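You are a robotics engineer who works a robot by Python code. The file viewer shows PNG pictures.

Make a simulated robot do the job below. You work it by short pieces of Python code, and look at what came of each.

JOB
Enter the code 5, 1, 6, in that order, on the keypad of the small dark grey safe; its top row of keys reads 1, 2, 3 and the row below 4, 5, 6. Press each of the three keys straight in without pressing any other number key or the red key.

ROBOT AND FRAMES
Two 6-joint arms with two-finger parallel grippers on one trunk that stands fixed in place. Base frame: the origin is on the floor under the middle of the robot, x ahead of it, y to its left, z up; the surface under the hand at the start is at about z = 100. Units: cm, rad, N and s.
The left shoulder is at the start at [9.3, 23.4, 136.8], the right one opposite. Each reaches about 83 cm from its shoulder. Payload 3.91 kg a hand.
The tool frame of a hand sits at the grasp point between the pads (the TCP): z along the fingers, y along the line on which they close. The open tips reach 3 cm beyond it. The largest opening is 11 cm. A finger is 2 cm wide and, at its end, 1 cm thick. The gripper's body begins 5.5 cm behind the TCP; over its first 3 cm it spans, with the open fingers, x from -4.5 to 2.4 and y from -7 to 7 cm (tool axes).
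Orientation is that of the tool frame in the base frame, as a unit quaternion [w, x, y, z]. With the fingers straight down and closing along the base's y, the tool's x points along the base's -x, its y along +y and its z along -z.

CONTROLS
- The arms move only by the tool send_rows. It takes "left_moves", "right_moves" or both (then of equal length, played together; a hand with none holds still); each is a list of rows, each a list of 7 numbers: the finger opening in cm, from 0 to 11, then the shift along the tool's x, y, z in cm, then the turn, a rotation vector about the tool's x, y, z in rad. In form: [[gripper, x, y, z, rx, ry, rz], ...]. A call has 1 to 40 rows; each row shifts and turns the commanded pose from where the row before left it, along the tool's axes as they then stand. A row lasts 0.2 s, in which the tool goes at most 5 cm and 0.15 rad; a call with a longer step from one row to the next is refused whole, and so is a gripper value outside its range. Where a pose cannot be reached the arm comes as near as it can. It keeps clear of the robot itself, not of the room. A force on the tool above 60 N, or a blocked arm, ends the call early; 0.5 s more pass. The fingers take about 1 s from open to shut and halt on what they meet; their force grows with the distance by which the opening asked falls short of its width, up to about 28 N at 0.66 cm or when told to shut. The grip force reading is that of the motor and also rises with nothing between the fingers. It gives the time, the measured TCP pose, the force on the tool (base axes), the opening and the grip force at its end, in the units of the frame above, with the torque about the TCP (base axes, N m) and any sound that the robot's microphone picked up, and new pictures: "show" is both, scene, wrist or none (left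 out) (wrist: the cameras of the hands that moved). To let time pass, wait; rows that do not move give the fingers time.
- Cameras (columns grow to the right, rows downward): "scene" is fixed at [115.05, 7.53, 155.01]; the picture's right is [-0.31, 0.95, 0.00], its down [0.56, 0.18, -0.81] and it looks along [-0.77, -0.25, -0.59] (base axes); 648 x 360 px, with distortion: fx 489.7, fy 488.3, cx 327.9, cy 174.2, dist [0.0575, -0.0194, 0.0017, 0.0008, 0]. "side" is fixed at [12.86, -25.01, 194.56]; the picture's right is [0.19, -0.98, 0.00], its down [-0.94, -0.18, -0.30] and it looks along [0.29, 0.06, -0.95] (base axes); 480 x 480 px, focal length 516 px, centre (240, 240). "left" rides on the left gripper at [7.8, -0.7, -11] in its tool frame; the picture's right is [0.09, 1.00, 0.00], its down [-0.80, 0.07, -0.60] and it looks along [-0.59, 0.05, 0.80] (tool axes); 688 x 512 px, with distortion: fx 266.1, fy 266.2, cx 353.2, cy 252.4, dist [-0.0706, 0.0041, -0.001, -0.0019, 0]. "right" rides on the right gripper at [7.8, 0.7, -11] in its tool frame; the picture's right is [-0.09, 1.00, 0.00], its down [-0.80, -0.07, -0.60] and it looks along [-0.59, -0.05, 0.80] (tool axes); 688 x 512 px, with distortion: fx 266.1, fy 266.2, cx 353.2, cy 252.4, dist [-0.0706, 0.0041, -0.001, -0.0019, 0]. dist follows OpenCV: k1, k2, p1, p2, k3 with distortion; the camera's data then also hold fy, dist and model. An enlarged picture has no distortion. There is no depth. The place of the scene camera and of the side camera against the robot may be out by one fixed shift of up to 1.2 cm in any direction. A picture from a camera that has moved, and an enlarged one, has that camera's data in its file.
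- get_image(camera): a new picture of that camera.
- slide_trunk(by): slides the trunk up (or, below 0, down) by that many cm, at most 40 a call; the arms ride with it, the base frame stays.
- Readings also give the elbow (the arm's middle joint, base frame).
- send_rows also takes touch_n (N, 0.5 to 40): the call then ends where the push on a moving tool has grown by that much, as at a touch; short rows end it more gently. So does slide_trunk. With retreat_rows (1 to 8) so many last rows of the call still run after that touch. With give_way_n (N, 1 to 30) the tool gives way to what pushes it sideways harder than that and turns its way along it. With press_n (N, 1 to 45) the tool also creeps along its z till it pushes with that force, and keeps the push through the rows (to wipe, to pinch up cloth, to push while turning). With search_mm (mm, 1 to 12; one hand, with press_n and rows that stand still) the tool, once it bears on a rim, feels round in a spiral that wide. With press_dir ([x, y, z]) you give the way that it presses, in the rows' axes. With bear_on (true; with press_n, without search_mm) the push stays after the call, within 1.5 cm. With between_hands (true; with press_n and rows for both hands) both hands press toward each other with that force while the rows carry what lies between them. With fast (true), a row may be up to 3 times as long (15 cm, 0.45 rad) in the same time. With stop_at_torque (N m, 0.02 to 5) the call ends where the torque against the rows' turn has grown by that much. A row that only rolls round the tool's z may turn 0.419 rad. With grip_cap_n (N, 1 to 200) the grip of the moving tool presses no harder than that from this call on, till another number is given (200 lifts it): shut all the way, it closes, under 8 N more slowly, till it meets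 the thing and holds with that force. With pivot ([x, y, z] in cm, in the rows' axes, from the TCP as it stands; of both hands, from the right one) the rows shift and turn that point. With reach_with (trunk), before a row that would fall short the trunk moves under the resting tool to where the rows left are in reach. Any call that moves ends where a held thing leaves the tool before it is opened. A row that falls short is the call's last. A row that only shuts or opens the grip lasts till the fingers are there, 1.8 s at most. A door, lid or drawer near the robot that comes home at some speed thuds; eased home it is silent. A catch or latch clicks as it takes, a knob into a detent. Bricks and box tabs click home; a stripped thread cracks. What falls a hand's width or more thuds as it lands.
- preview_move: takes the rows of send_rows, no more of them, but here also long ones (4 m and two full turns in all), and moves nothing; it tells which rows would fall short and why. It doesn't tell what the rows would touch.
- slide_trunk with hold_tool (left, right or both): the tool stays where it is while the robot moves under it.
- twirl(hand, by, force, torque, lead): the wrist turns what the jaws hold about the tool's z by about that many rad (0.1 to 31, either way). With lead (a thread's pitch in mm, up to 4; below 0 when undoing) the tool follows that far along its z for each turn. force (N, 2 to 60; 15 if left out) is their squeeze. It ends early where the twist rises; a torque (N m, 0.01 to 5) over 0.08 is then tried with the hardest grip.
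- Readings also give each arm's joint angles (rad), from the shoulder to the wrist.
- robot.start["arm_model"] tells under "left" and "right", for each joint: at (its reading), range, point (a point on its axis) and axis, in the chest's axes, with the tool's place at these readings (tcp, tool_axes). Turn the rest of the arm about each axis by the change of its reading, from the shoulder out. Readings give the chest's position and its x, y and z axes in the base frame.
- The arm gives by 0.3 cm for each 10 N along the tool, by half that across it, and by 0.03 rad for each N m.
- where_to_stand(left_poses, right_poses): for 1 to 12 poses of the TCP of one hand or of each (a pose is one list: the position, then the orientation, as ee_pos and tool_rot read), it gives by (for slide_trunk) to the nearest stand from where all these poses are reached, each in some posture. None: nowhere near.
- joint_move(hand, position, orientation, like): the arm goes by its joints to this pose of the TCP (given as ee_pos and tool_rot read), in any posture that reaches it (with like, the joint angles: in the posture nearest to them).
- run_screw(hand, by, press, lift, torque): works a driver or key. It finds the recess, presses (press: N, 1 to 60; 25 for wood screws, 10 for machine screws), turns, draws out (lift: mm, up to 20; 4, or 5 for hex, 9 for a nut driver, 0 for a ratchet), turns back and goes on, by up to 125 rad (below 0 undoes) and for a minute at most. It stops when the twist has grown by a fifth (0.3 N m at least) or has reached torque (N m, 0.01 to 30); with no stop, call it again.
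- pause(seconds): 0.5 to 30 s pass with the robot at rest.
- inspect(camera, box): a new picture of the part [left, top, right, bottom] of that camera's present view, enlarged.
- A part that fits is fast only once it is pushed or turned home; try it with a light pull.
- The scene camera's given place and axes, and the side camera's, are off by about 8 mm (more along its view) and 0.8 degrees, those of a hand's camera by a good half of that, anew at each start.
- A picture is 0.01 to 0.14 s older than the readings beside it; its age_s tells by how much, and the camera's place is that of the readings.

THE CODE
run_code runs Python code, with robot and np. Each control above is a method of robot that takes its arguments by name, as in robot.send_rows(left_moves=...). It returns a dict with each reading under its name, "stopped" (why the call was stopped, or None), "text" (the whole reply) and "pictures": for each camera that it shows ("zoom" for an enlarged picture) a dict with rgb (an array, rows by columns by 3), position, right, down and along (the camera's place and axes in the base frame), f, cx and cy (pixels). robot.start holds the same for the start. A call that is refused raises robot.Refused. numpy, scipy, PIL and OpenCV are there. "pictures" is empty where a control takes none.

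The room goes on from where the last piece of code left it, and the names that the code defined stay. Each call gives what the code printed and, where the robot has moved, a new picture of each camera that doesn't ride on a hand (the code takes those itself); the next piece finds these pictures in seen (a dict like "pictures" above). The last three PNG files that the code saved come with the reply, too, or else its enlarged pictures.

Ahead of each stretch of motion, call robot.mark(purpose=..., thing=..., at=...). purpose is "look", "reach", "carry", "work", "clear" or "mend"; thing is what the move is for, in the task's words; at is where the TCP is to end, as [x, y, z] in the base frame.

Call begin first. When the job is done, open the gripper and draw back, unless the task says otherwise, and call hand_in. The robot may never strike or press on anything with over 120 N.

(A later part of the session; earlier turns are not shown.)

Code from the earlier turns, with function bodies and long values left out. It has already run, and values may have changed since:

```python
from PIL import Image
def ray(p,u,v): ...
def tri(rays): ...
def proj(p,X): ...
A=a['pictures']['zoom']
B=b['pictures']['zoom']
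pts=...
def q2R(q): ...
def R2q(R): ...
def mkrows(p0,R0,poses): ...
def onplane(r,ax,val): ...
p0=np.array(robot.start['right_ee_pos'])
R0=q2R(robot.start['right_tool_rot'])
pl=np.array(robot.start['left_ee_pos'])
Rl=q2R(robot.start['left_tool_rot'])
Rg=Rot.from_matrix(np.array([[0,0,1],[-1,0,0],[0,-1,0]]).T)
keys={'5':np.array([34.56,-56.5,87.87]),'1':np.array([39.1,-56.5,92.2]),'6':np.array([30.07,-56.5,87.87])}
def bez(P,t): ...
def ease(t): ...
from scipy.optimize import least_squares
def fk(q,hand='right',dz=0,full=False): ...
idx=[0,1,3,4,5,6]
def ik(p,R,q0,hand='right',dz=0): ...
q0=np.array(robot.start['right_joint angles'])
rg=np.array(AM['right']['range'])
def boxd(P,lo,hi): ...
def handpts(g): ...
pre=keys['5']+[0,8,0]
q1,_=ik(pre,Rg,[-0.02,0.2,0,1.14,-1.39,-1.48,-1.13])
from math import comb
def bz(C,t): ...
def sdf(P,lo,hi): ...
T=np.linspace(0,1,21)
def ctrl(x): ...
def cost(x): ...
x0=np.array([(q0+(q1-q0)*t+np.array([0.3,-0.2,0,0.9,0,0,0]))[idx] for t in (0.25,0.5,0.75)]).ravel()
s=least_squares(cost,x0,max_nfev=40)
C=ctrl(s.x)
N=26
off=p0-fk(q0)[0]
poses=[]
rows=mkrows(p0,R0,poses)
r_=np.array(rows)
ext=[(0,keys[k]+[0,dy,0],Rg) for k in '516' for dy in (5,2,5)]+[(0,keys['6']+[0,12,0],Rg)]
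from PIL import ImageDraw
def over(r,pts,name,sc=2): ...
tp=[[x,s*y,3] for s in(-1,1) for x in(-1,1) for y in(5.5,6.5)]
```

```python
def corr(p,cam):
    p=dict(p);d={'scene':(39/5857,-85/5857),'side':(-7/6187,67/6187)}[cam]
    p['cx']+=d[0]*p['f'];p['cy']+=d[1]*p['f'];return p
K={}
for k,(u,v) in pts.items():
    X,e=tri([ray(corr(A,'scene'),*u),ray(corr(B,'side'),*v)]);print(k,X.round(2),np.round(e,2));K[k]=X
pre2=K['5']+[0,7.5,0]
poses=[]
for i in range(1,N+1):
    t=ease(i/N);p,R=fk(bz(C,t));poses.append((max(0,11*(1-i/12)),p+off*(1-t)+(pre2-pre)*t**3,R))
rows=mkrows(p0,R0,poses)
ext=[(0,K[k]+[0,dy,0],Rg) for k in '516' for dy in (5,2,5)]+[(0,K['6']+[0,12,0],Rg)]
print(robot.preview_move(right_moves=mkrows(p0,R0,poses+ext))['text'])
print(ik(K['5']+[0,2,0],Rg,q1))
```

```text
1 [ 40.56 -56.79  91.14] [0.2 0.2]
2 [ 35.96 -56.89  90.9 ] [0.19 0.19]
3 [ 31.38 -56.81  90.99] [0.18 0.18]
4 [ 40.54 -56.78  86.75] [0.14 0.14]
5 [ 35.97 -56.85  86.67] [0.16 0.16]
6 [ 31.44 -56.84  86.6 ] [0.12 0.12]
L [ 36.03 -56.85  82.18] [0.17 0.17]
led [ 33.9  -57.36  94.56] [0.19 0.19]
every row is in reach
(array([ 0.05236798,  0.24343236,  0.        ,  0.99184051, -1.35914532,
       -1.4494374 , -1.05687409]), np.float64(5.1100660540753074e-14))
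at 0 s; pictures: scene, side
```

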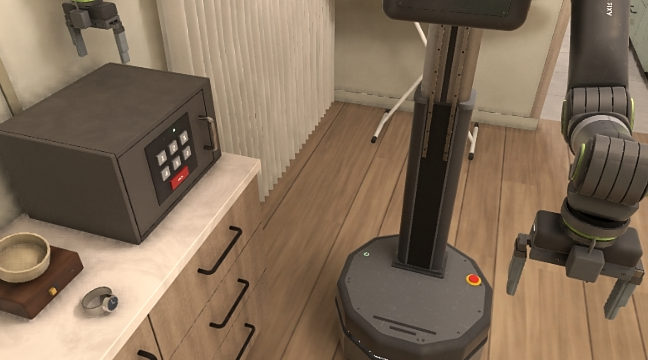

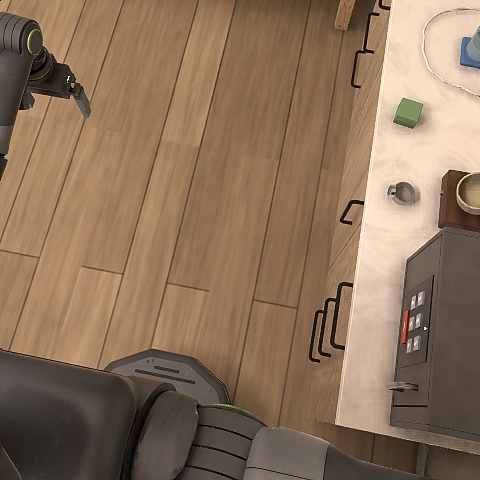

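```python
robot.mark(purpose='reach',thing='key 5 on the keypad of the safe',at=[float(v) for v in pre2])
r=robot.send_rows(right_moves=rows,show='wrist');print(r['text'])
W1=r['pictures']['right'];print({k:v for k,v in W1.items() if k!='rgb'})
p=np.array(r['right_ee_pos']);R=q2R(r['right_tool_rot'])
_=over(W1,list(K.values())+list(p+R.apply([[1,-1,3],[1,1,3],[1,0,3]])),'a.png')
```

```text
time_s: 6.2
left_ee_pos: [64.19, 23.36, 103.16]
left_tool_rot: [-0.001, -0.001, 1.0, 0.002]
left_force: [-0.4, 1.1, 0.2]
left_wrist_torque: [-0.03, -0.02, 0.0]
left_finger_gap: 11.0
left_gripper_force: 0.1
left_joint angles: [0.81, 0.178, 0.0, 1.127, 0.211, -1.918, 0.126]
left_elbow: [35.82, 26.21, 114.34]
right_ee_pos: [35.69, -49.27, 86.76]
right_tool_rot: [-0.501, -0.499, 0.502, -0.499]
right_force: [-0.1, 0.3, 0.7]
right_wrist_torque: [0.02, -0.01, 0.01]
right_finger_gap: 0.0
right_gripper_force: 20.1
right_joint angles: [0.016, 0.136, 0.0, 1.089, -1.447, -1.515, -1.101]
right_elbow: [10.74, -28.24, 101.45]
right joints allow a turn about the tool's z of: [4.014, -1.92]
trunk travel left (down, up): [-85.8, 8.2]
chest position: [0.6, -0.12, 136.3]
chest axes: [[1.0, 0.0, -0.0039], [0.0, 1.0, 0.0004], [0.0039, -0.0004, 1.0]]
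{'position': array([ 35.18, -38.28,  94.57]), 'right': array([-0.9961,  0.0044, -0.0883]), 'down': array([ 0.0736,  0.5937, -0.8013]), 'along': array([ 0.049 , -0.8047, -0.5917]), 'f': 266.1, 'cx': 353.2, 'cy': 252.4, 'fy': 266.2, 'dist': array([-0.0706,  0.0041, -0.001 , -0.0019,  0.    ]), 'model': 'radial', 'age_s': 0.044}
a.png 550 266
a.png 690 259
a.png 830 244
a.png 580 389
a.png 702 380
a.png 824 372
a.png 710 480
a.png 746 122
a.png 674 410
a.png 743 405
a.png 708 407
532.2
at 6 s; pictures: scene, side, a.png
```

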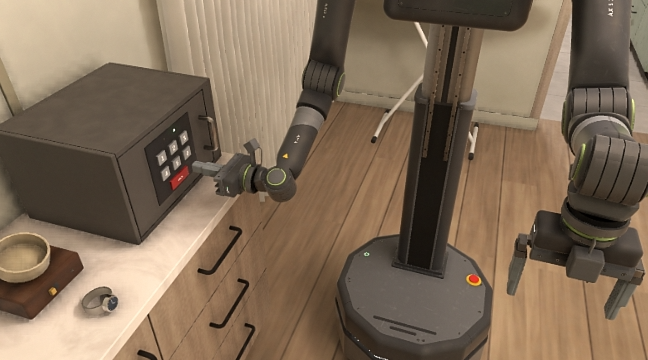

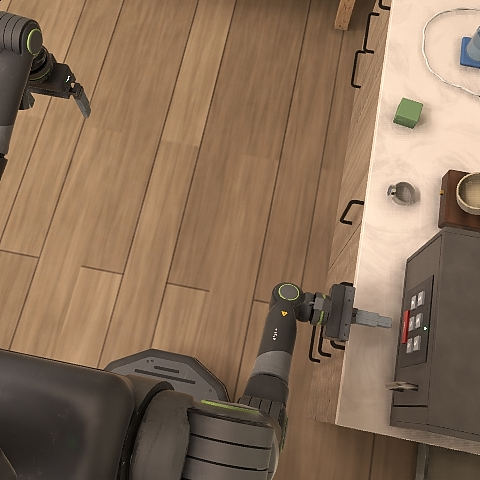

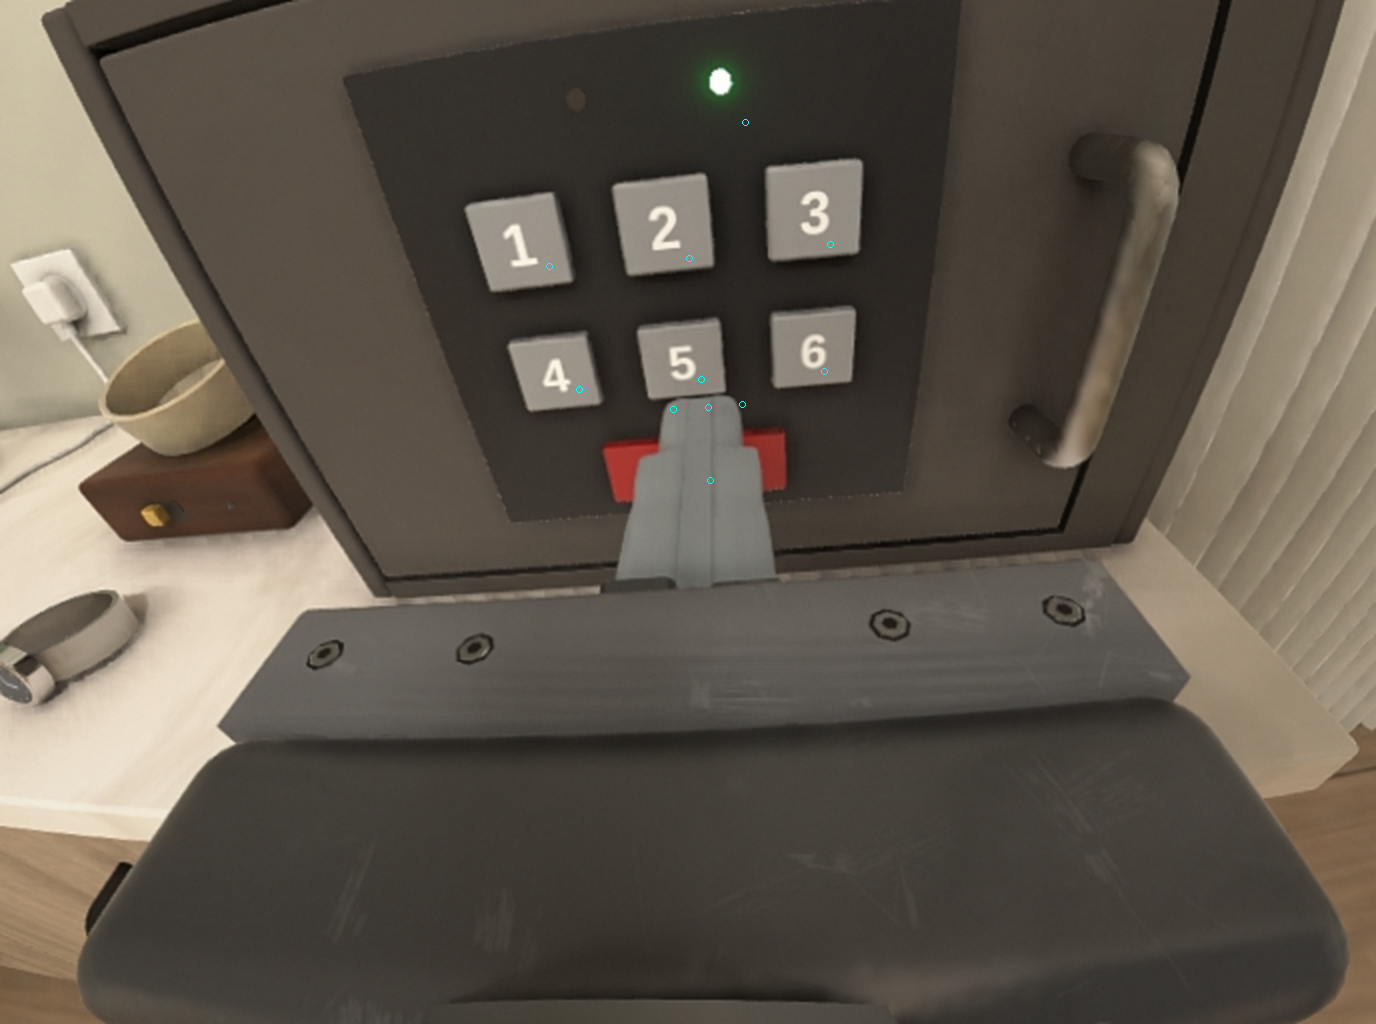

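```python
wp={'1':(521,245),'2':(664,227),'3':(814,212),'4':(556,373),'5':(682,361),'6':(813,350),'led':(720.5,81.5)}
Wc=dict(W1);Wc['cx']-=4;Wc['cy']-=4
for k,(u,v) in wp.items():
    for W in (W1,Wc):
        X,e=tri([ray(W,u/2,v/2)]*3+[ray(corr(A,'scene'),*pts[k][0]),ray(corr(B,'side'),*pts[k][1])]);print(k,X.round(2),np.round(e[2:],2),end=' | ')
    print()
tp=[[x,y,3] for x in(-1,1) for y in(-1,1)]
za=robot.inspect(camera='scene',box=[130,130,238,190])['pictures']['zoom'];zb=robot.inspect(camera='side',box=[360,282,440,362])['pictures']['zoom']
_=over(corr(za,'scene'),list(p+R.apply(tp))+[K[k] for k in '516'],'a.png')
_=over(corr(zb,'side'),list(p+R.apply(tp))+[K[k] for k in '516'],'b.png')
```

```text
1 [ 41.02 -56.4   91.84] [0.2  0.39 0.66] | 1 [ 40.91 -56.51  91.6 ] [0.15 0.3  0.49] | 
2 [ 36.47 -56.5   91.83] [0.24 0.55 0.69] | 2 [ 36.32 -56.61  91.59] [0.17 0.46 0.48] | 
3 [ 31.83 -56.53  91.86] [0.22 0.58 0.55] | 3 [ 31.64 -56.61  91.63] [0.15 0.48 0.34] | 
4 [ 40.99 -56.43  87.49] [0.2  0.38 0.62] | 4 [ 40.85 -56.55  87.17] [0.14 0.24 0.42] | 
5 [ 36.43 -56.58  87.41] [0.21 0.45 0.58] | 5 [ 36.25 -56.7   87.1 ] [0.13 0.32 0.34] | 
6 [ 31.78 -56.67  87.35] [0.2  0.51 0.42] | 6 [ 31.56 -56.75  87.06] [0.11 0.36 0.16] | 
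led [ 34.42 -56.95  95.45] [0.23 0.55 0.68] | led [ 34.26 -57.05  95.27] [0.17 0.48 0.49] | 
a.png 747 490
a.png 800 434
a.png 730 408
a.png 784 352
a.png 557 392
a.png 382 335
a.png 679 272
5857.2
b.png 327 424
b.png 314 535
b.png 358 405
b.png 345 518
b.png 598 505
b.png 704 198
b.png 572 763
6187.6
at 6 s; pictures: a.png, b.png
```

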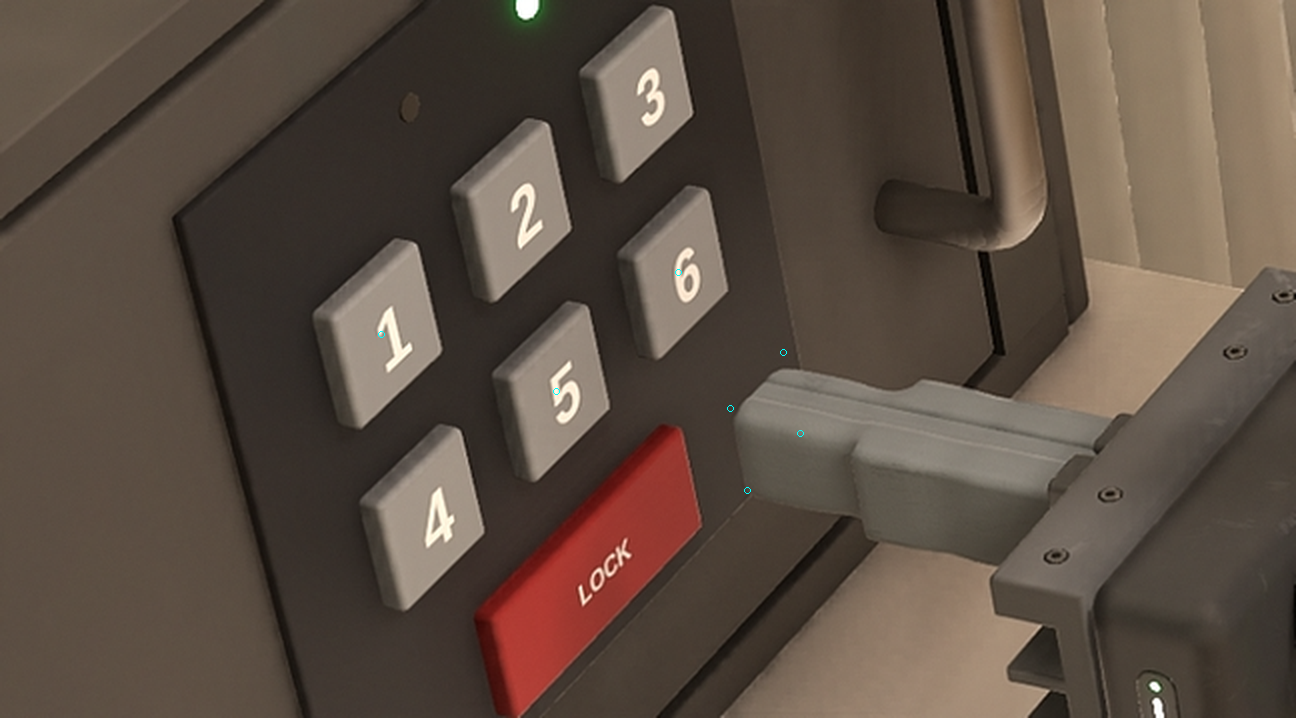

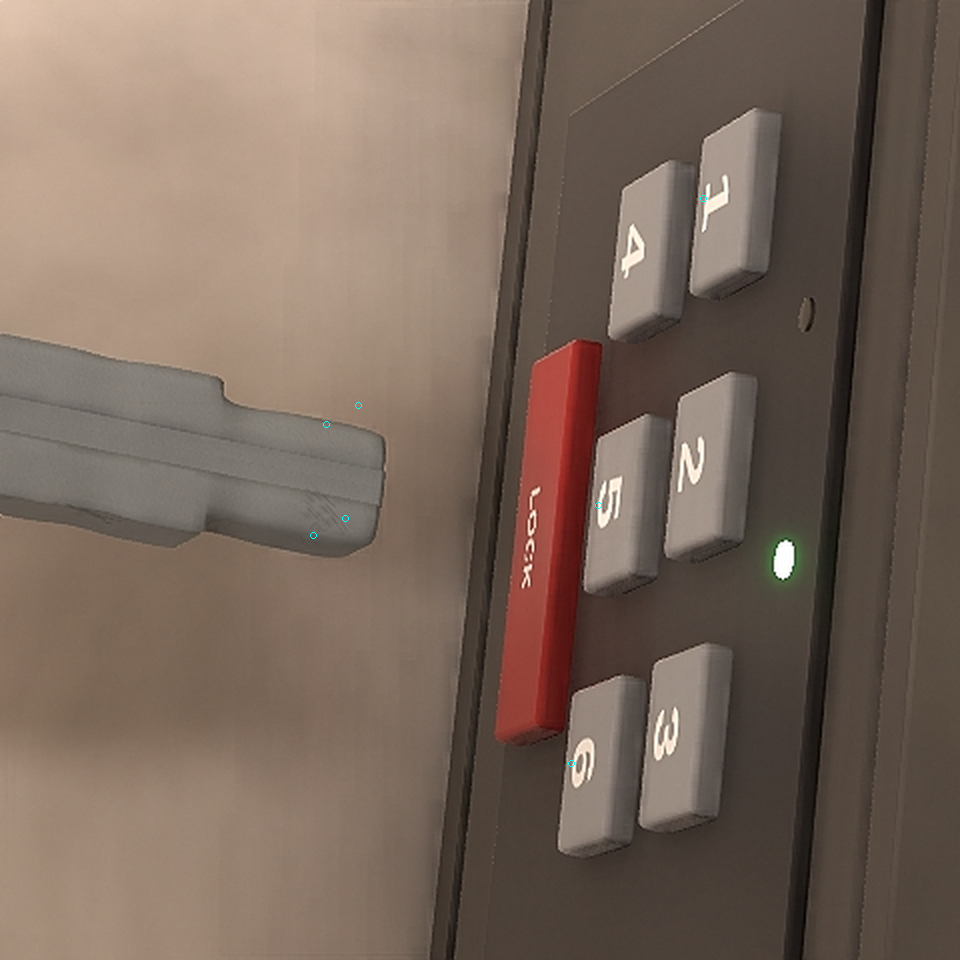

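```python
KK={'5':np.array([36.25,-56.55,87.15]),'1':np.array([40.85,-56.5,91.6]),'6':np.array([31.65,-56.6,87.1])}
def brief(r): print('\n'.join(l for l in r['text'].split('\n') if not l.startswith(('left_','chest','trunk'))))
k=KK['5'];p=np.array(r['right_ee_pos'])
near=k+[0,3+0.8,0]
P=[]
for i in range(1,8):
    s_=min(1,i/4);P.append(np.array([p[0]+(near[0]-p[0])*s_,p[1]+(near[1]-p[1])*i/7,p[2]+(near[2]-p[2])*s_]))
P+=[near+[0,-0.2*i,0] for i in range(1,11)]
P+=[P[-1]+[0,d,0] for d in (1.2,2.5)]
robot.mark(purpose='work',thing='key 5 on the keypad of the safe',at=[float(v) for v in k+[0,2.6,0]])
r=robot.send_rows(right_moves=mkrows(p,Rg,[(0,x,Rg) for x in P]),touch_n=8,retreat_rows=2,show='wrist');brief(r);print(r['stopped'])
_=over(r['pictures']['right'],[],'a.png')
```

```text
time_s: 10.7
right_ee_pos: [36.4, -51.19, 87.24]
right_tool_rot: [-0.5, -0.499, 0.502, -0.498]
right_force: [-0.4, 0.1, -0.5]
right_wrist_torque: [-0.04, -0.03, 0.02]
right_finger_gap: 0.0
right_gripper_force: 19.9
right_joint angles: [0.028, 0.18, 0.0, 1.079, -1.407, -1.496, -1.108]
right_elbow: [10.87, -29.84, 102.29]
right joints allow a turn about the tool's z of: [4.014, -1.745]
a touch in row 15; it went on from row 18
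heard: click
None
532.2
at 11 s; pictures: scene, side, a.png
```

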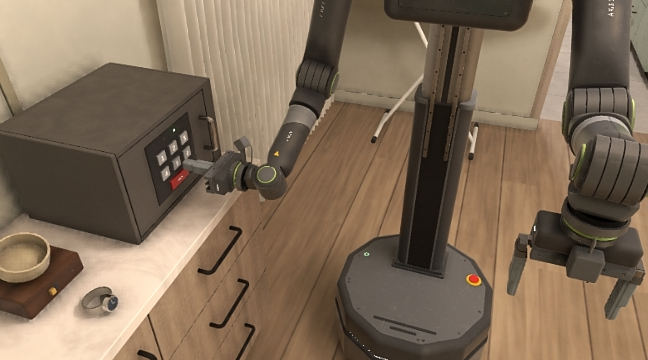

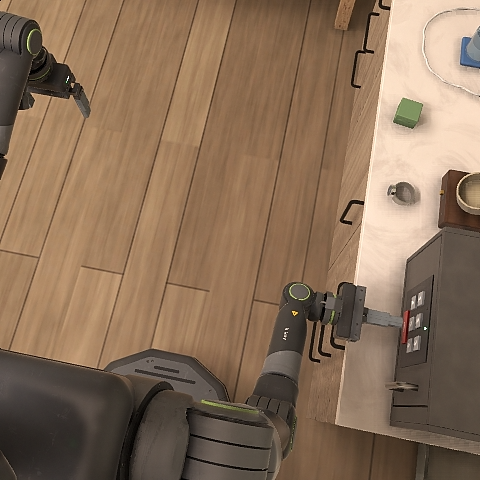

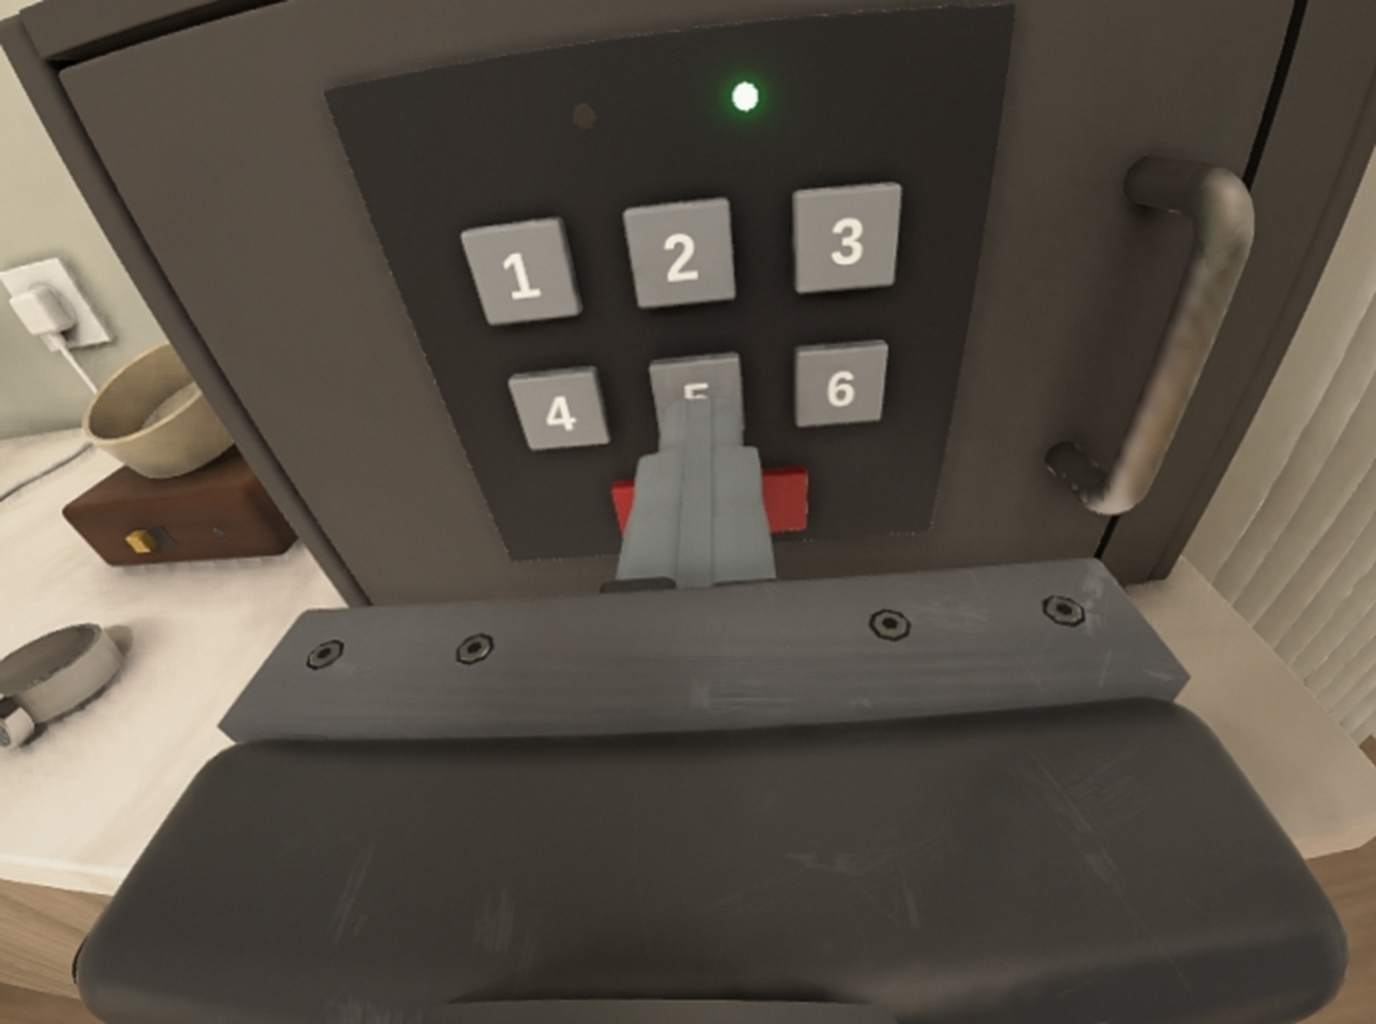

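```python
def do_key(name,r):
    k=KK[name];p=np.array(r['right_ee_pos']);near=k+[0,3+1.2,0]
    P=[bez([p,[near[0],p[1],near[2]],near],t) for t in (0.14,0.34,0.56,0.8,1)]
    robot.mark(purpose='reach',thing=f'key {name} on the keypad of the safe',at=[float(v) for v in near])
    r=robot.send_rows(right_moves=mkrows(p,Rg,[(0,x,Rg) for x in P]),show='wrist');brief(r)
    over(r['pictures']['right'],[],'a.png')
    p=np.array(r['right_ee_pos'])
    if r['stopped'] or np.linalg.norm(p-near)>0.45: print('off; not pressing');return r
    P=[p+[0,-0.4-0.2*i,0] for i in range(0,11)];P+=[P[-1]+[0,d,0] for d in (1.2,2.5)]
    robot.mark(purpose='work',thing=f'key {name} on the keypad of the safe',at=[float(v) for v in k+[0,2.6,0]])
    r=robot.send_rows(right_moves=mkrows(p,Rg,[(0,x,Rg) for x in P]),touch_n=8,retreat_rows=2,show='wrist');brief(r)
    over(r['pictures']['right'],[],'b.png');return r
r=do_key('1',r)
```

```text
time_s: 12.0
right_ee_pos: [40.79, -52.23, 91.65]
right_tool_rot: [-0.501, -0.498, 0.502, -0.498]
right_force: [0.7, 0.9, 0.1]
right_wrist_torque: [-0.02, 0.0, 0.0]
right_finger_gap: 0.0
right_gripper_force: 19.9
right_joint angles: [0.094, 0.218, 0.0, 1.166, -1.36, -1.511, -1.262]
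right_elbow: [13.66, -30.97, 102.49]
right joints allow a turn about the tool's z of: [4.189, -1.745]
532.2
time_s: 15.3
right_ee_pos: [40.84, -51.2, 91.39]
right_tool_rot: [-0.501, -0.499, 0.501, -0.499]
right_force: [-0.3, 0.3, 0.6]
right_wrist_torque: [-0.01, -0.02, 0.03]
right_finger_gap: 0.0
right_gripper_force: 20.1
right_joint angles: [0.096, 0.195, 0.0, 1.162, -1.382, -1.518, -1.258]
right_elbow: [13.45, -30.39, 102.14]
right joints allow a turn about the tool's z of: [4.189, -1.745]
a touch in row 10; it went on from row 12
heard: click
532.2
at 15 s; pictures: scene, side, a.png, b.png
```

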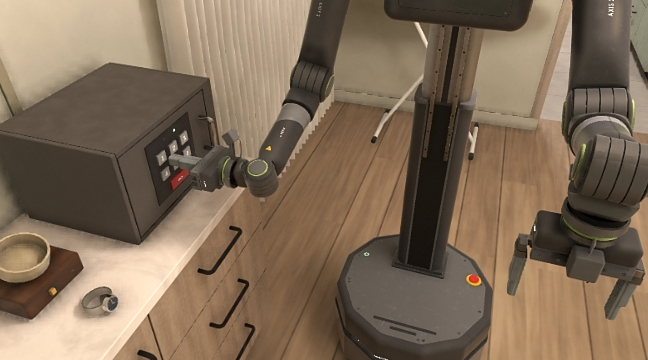

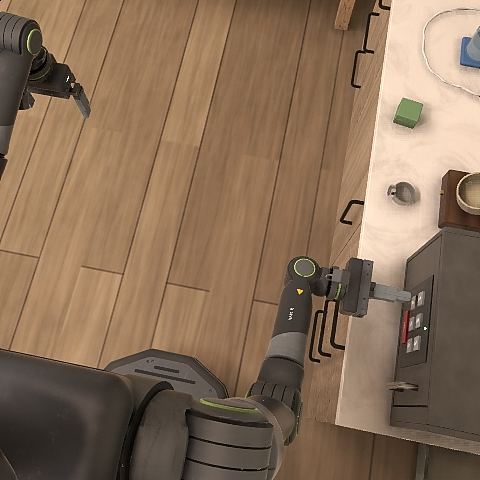

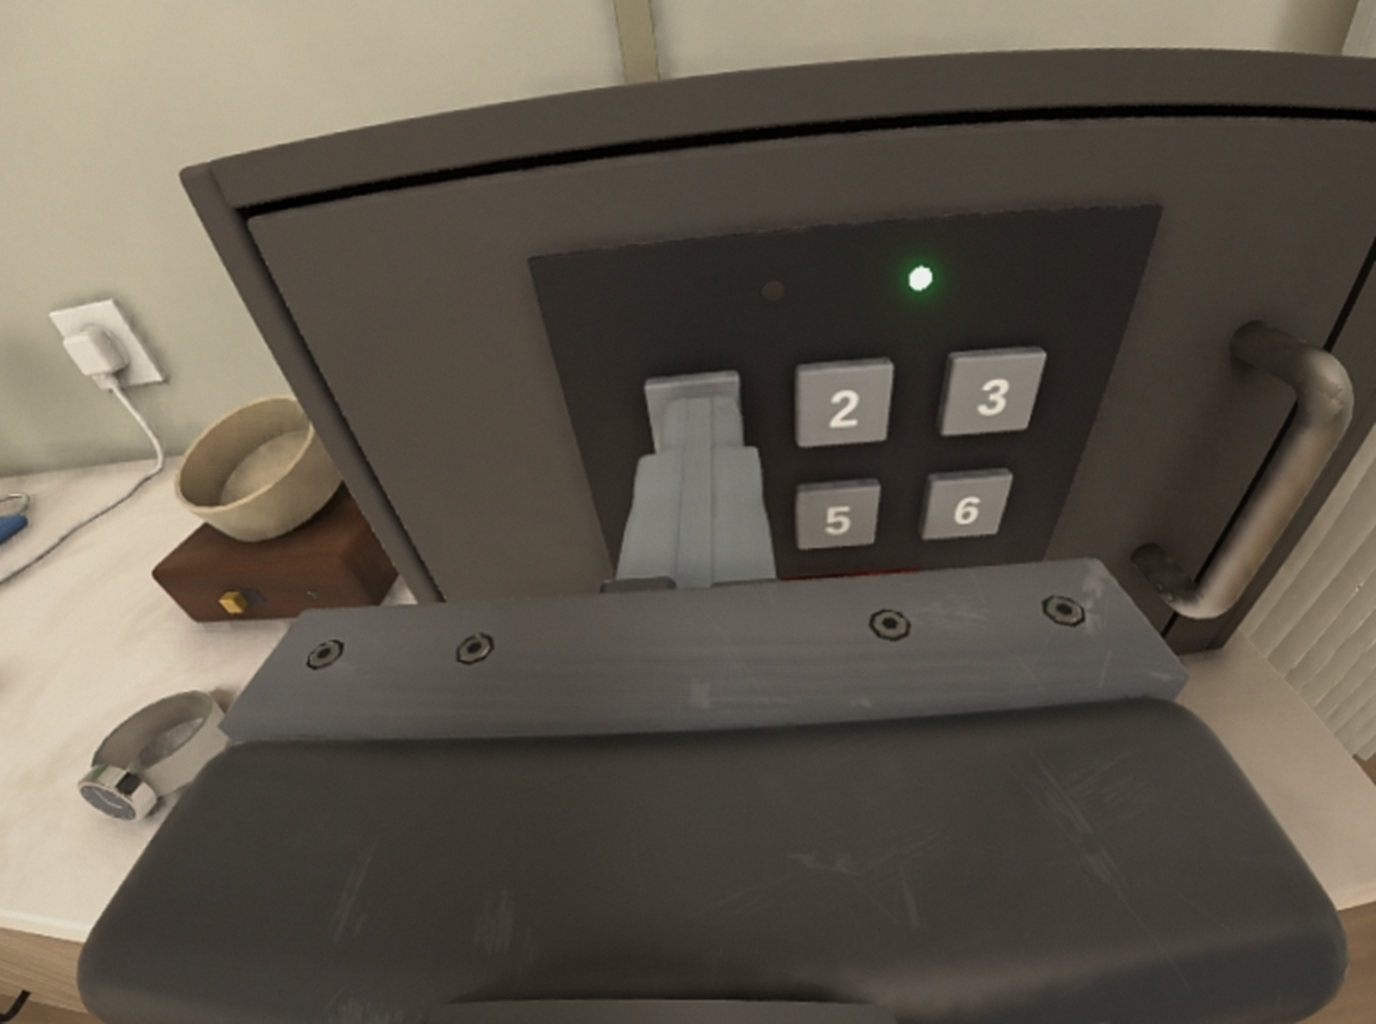

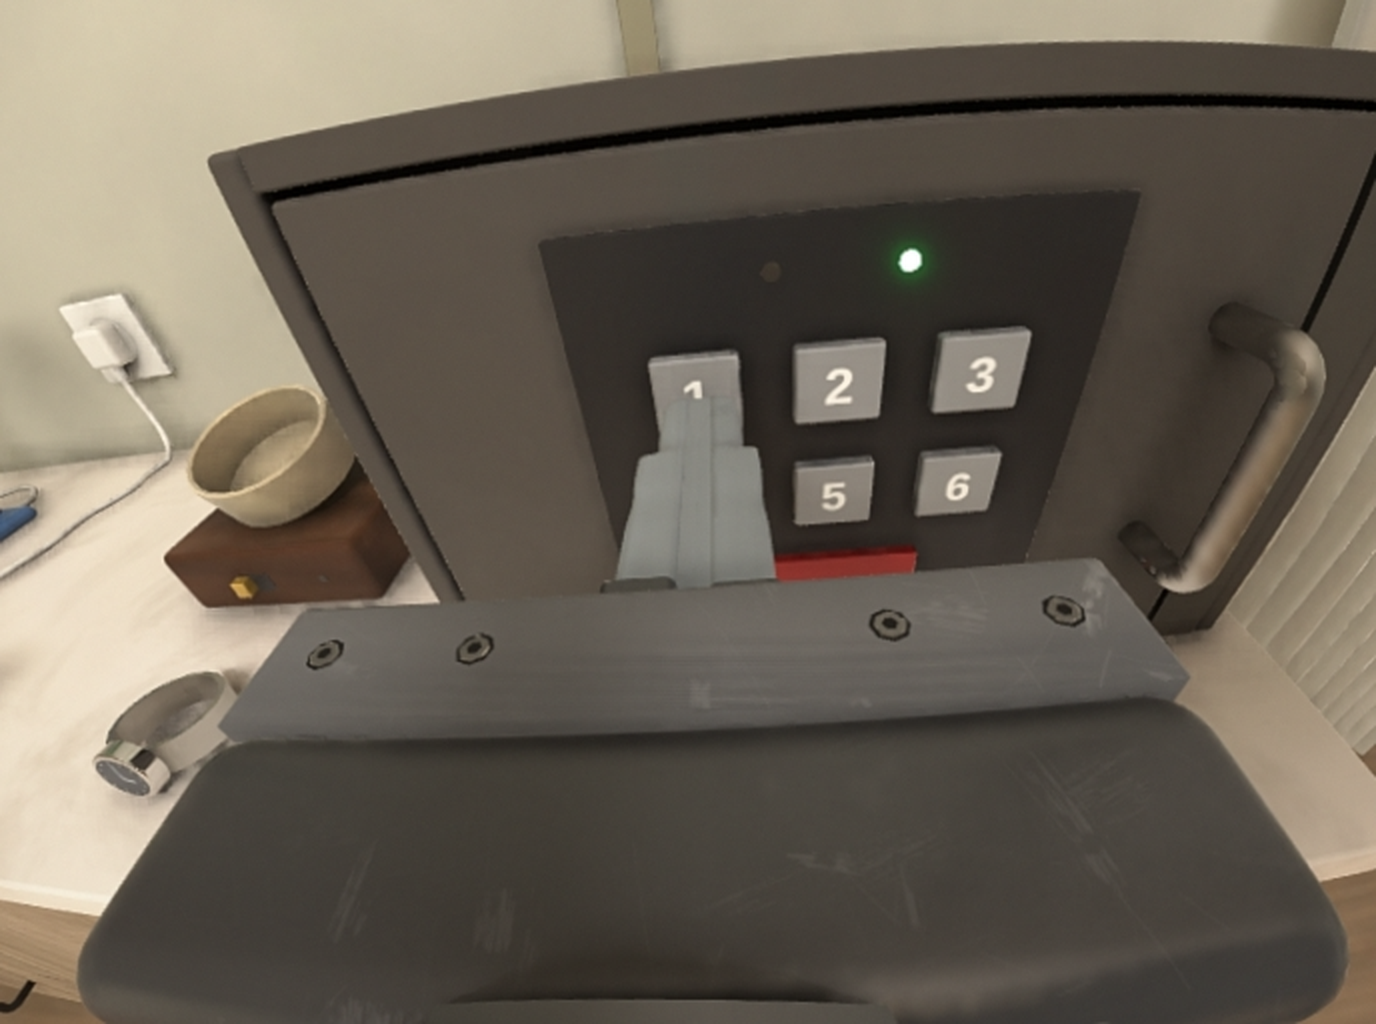

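```python
r=do_key('6',r)
p=np.array(r['right_ee_pos'])
back=[(g,p+np.array([2,11,3])*t,Rg) for g,t in zip((0,2,5,8,11,11,11),(0.12,0.3,0.5,0.68,0.84,0.95,1))]
print(robot.preview_move(right_moves=mkrows(p,Rg,back))['text'])
```

```text
time_s: 16.6
right_ee_pos: [31.61, -52.44, 87.07]
right_tool_rot: [-0.501, -0.498, 0.503, -0.498]
right_force: [-0.4, -0.3, -0.6]
right_wrist_torque: [-0.02, -0.03, 0.02]
right_finger_gap: 0.0
right_gripper_force: 19.4
right_joint angles: [-0.094, 0.195, 0.0, 1.189, -1.396, -1.48, -1.1]
right_elbow: [6.31, -30.12, 101.73]
right joints allow a turn about the tool's z of: [4.014, -1.92]
532.2
time_s: 19.6
right_ee_pos: [31.68, -51.39, 87.42]
right_tool_rot: [-0.501, -0.498, 0.502, -0.498]
right_force: [0.3, -0.5, 0.5]
right_wrist_torque: [0.02, 0.02, 0.0]
right_finger_gap: 0.0
right_gripper_force: 20.0
right_joint angles: [-0.101, 0.173, 0.0, 1.213, -1.415, -1.491, -1.115]
right_elbow: [6.3, -29.55, 101.86]
right joints allow a turn about the tool's z of: [4.014, -1.745]
a touch in row 8; it went on from row 12
heard: click
532.2
every row is in reach
at 20 s; pictures: scene, side, a.png, b.png
```

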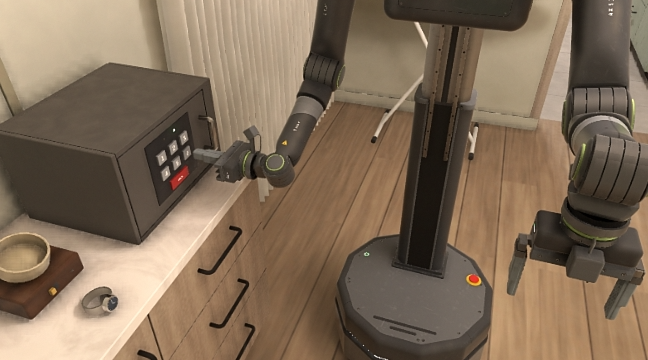

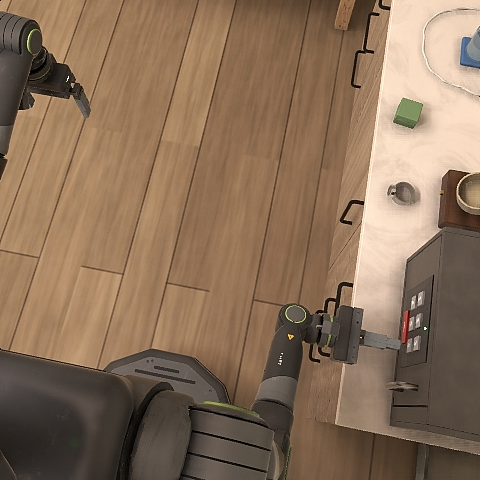

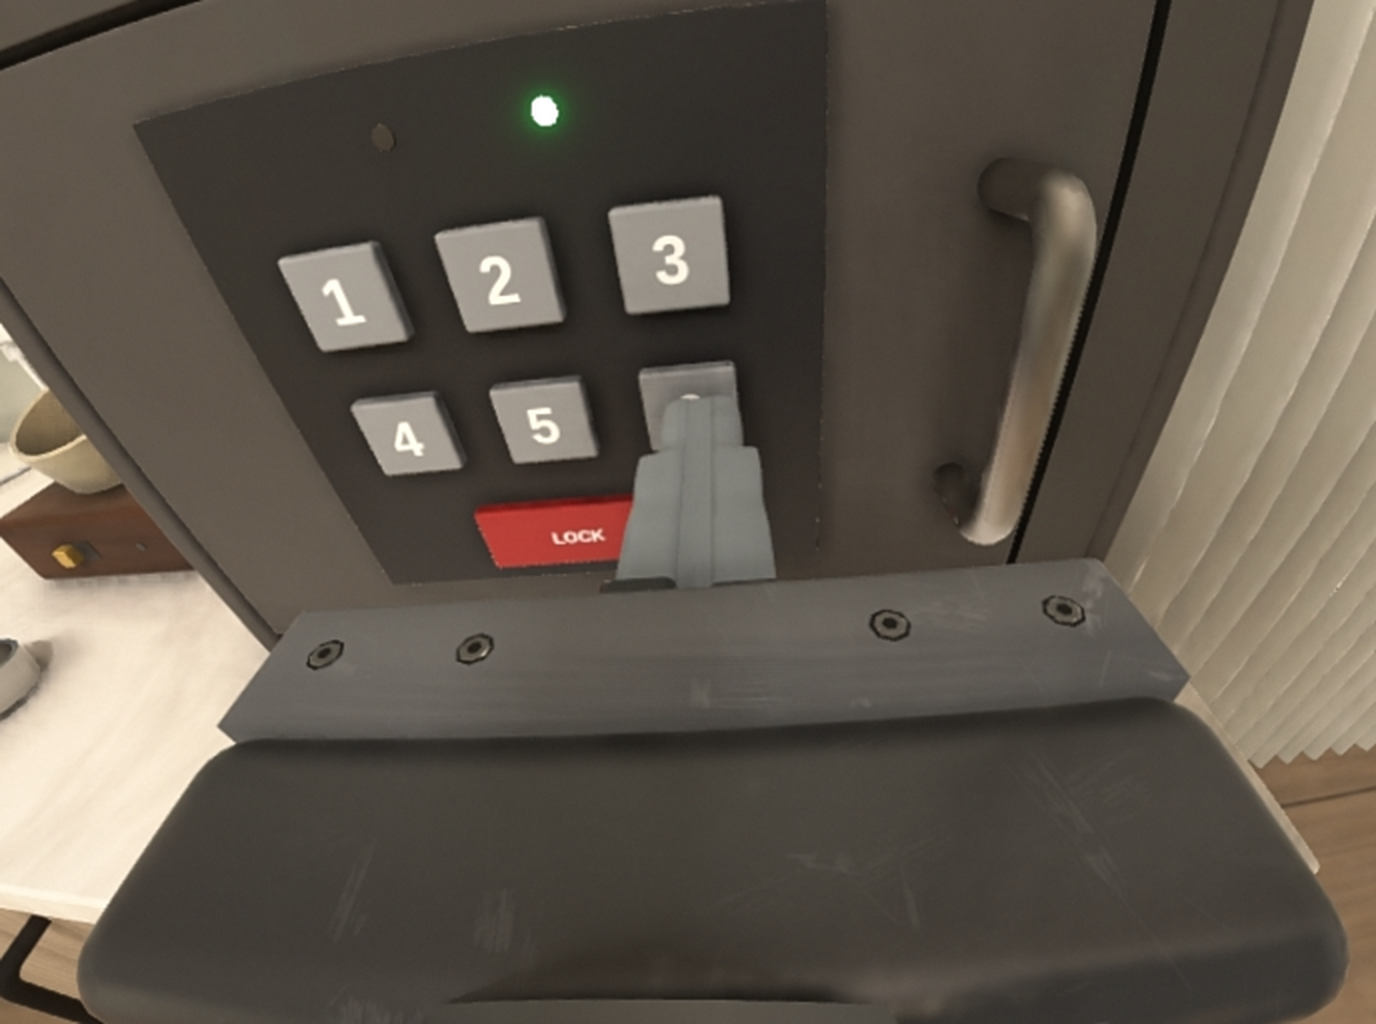

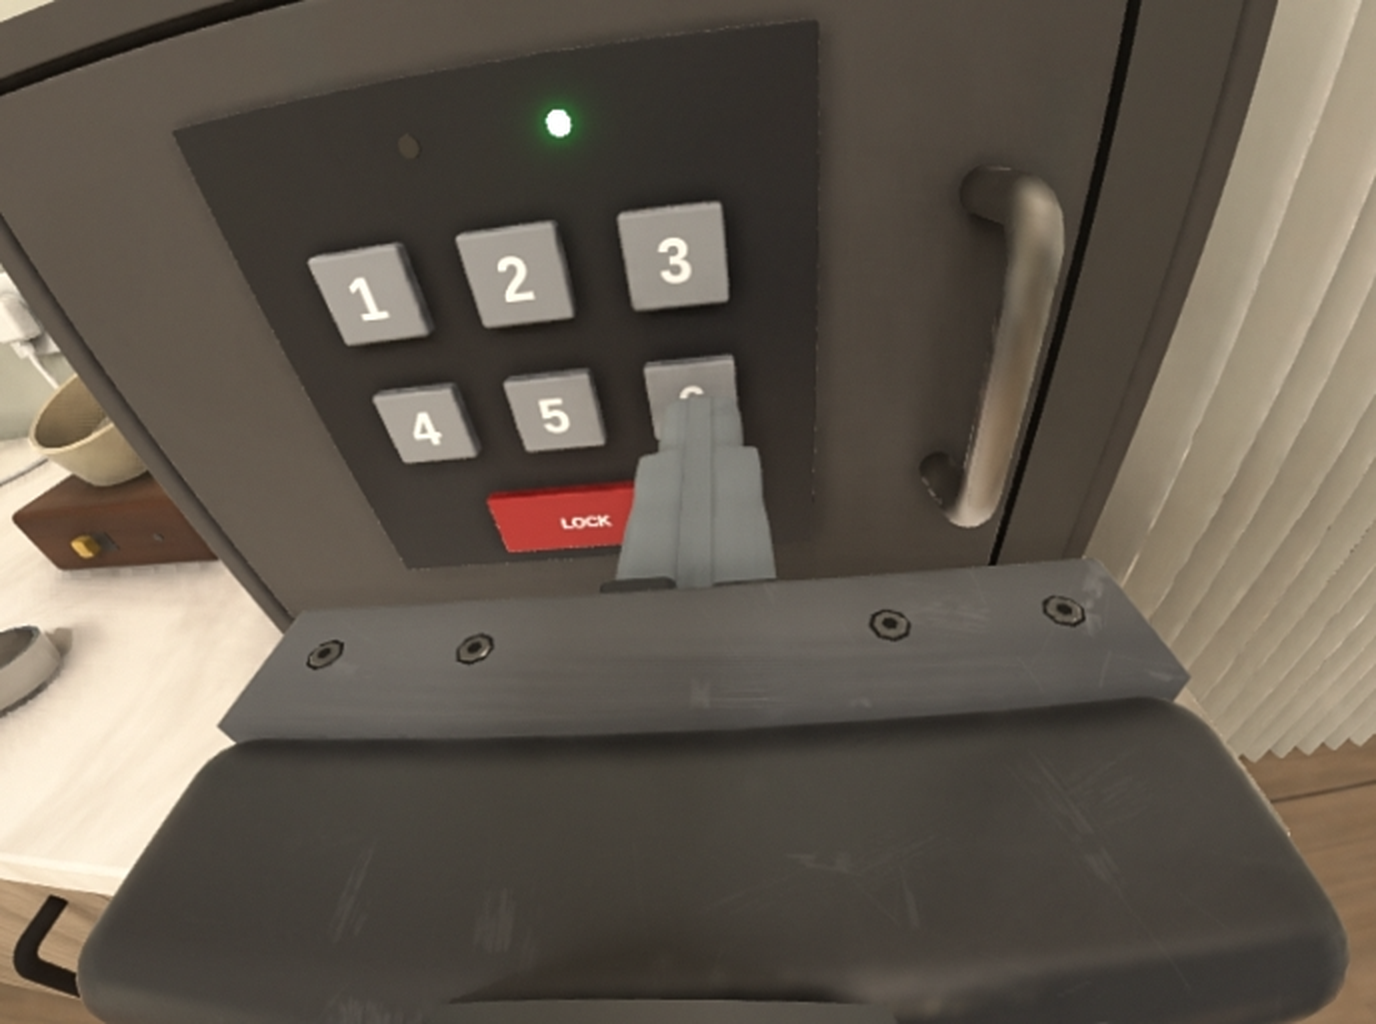

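```python
robot.mark(purpose='clear',thing='keypad of the safe',at=[float(v) for v in back[-1][1]])
r=robot.send_rows(right_moves=mkrows(p,Rg,back),show='wrist');brief(r)
_=over(r['pictures']['right'],[],'a.png')
```

```text
time_s: 21.5
right_ee_pos: [33.68, -40.19, 90.13]
right_tool_rot: [-0.501, -0.5, 0.501, -0.499]
right_force: [0.1, -0.3, 0.8]
right_wrist_torque: [-0.02, 0.0, 0.0]
right_finger_gap: 10.99
right_gripper_force: 0.0
right_joint angles: [-0.099, -0.07, 0.0, 1.349, -1.642, -1.566, -1.25]
right_elbow: [6.36, -20.78, 101.36]
right joints allow a turn about the tool's z of: [4.189, -1.745]
532.2
at 21 s; pictures: scene, side, a.png
```

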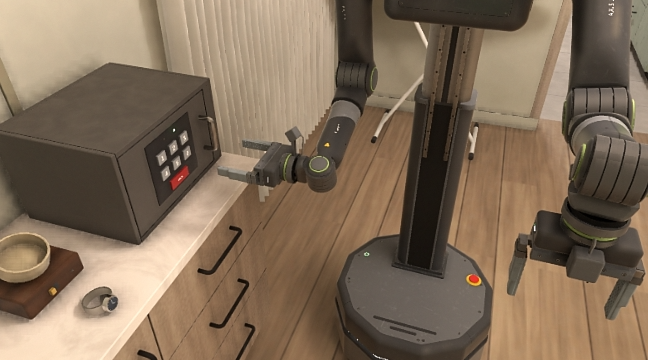

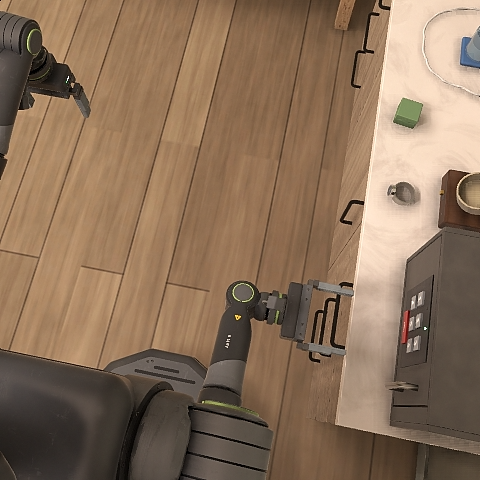

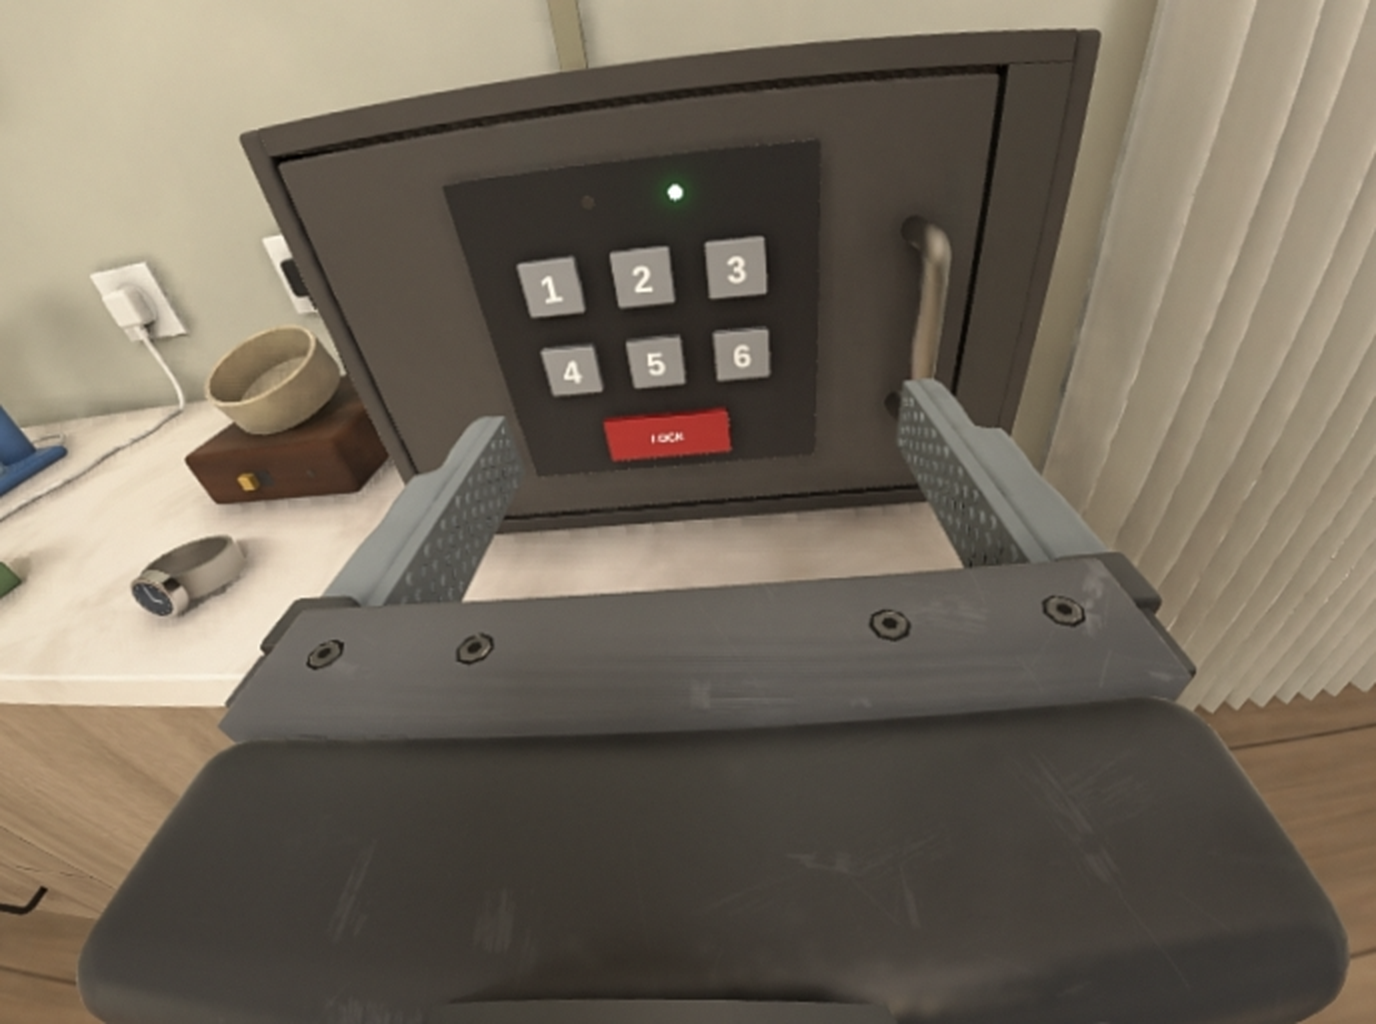

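Request:
hand_in()

```text
Handed in.
```

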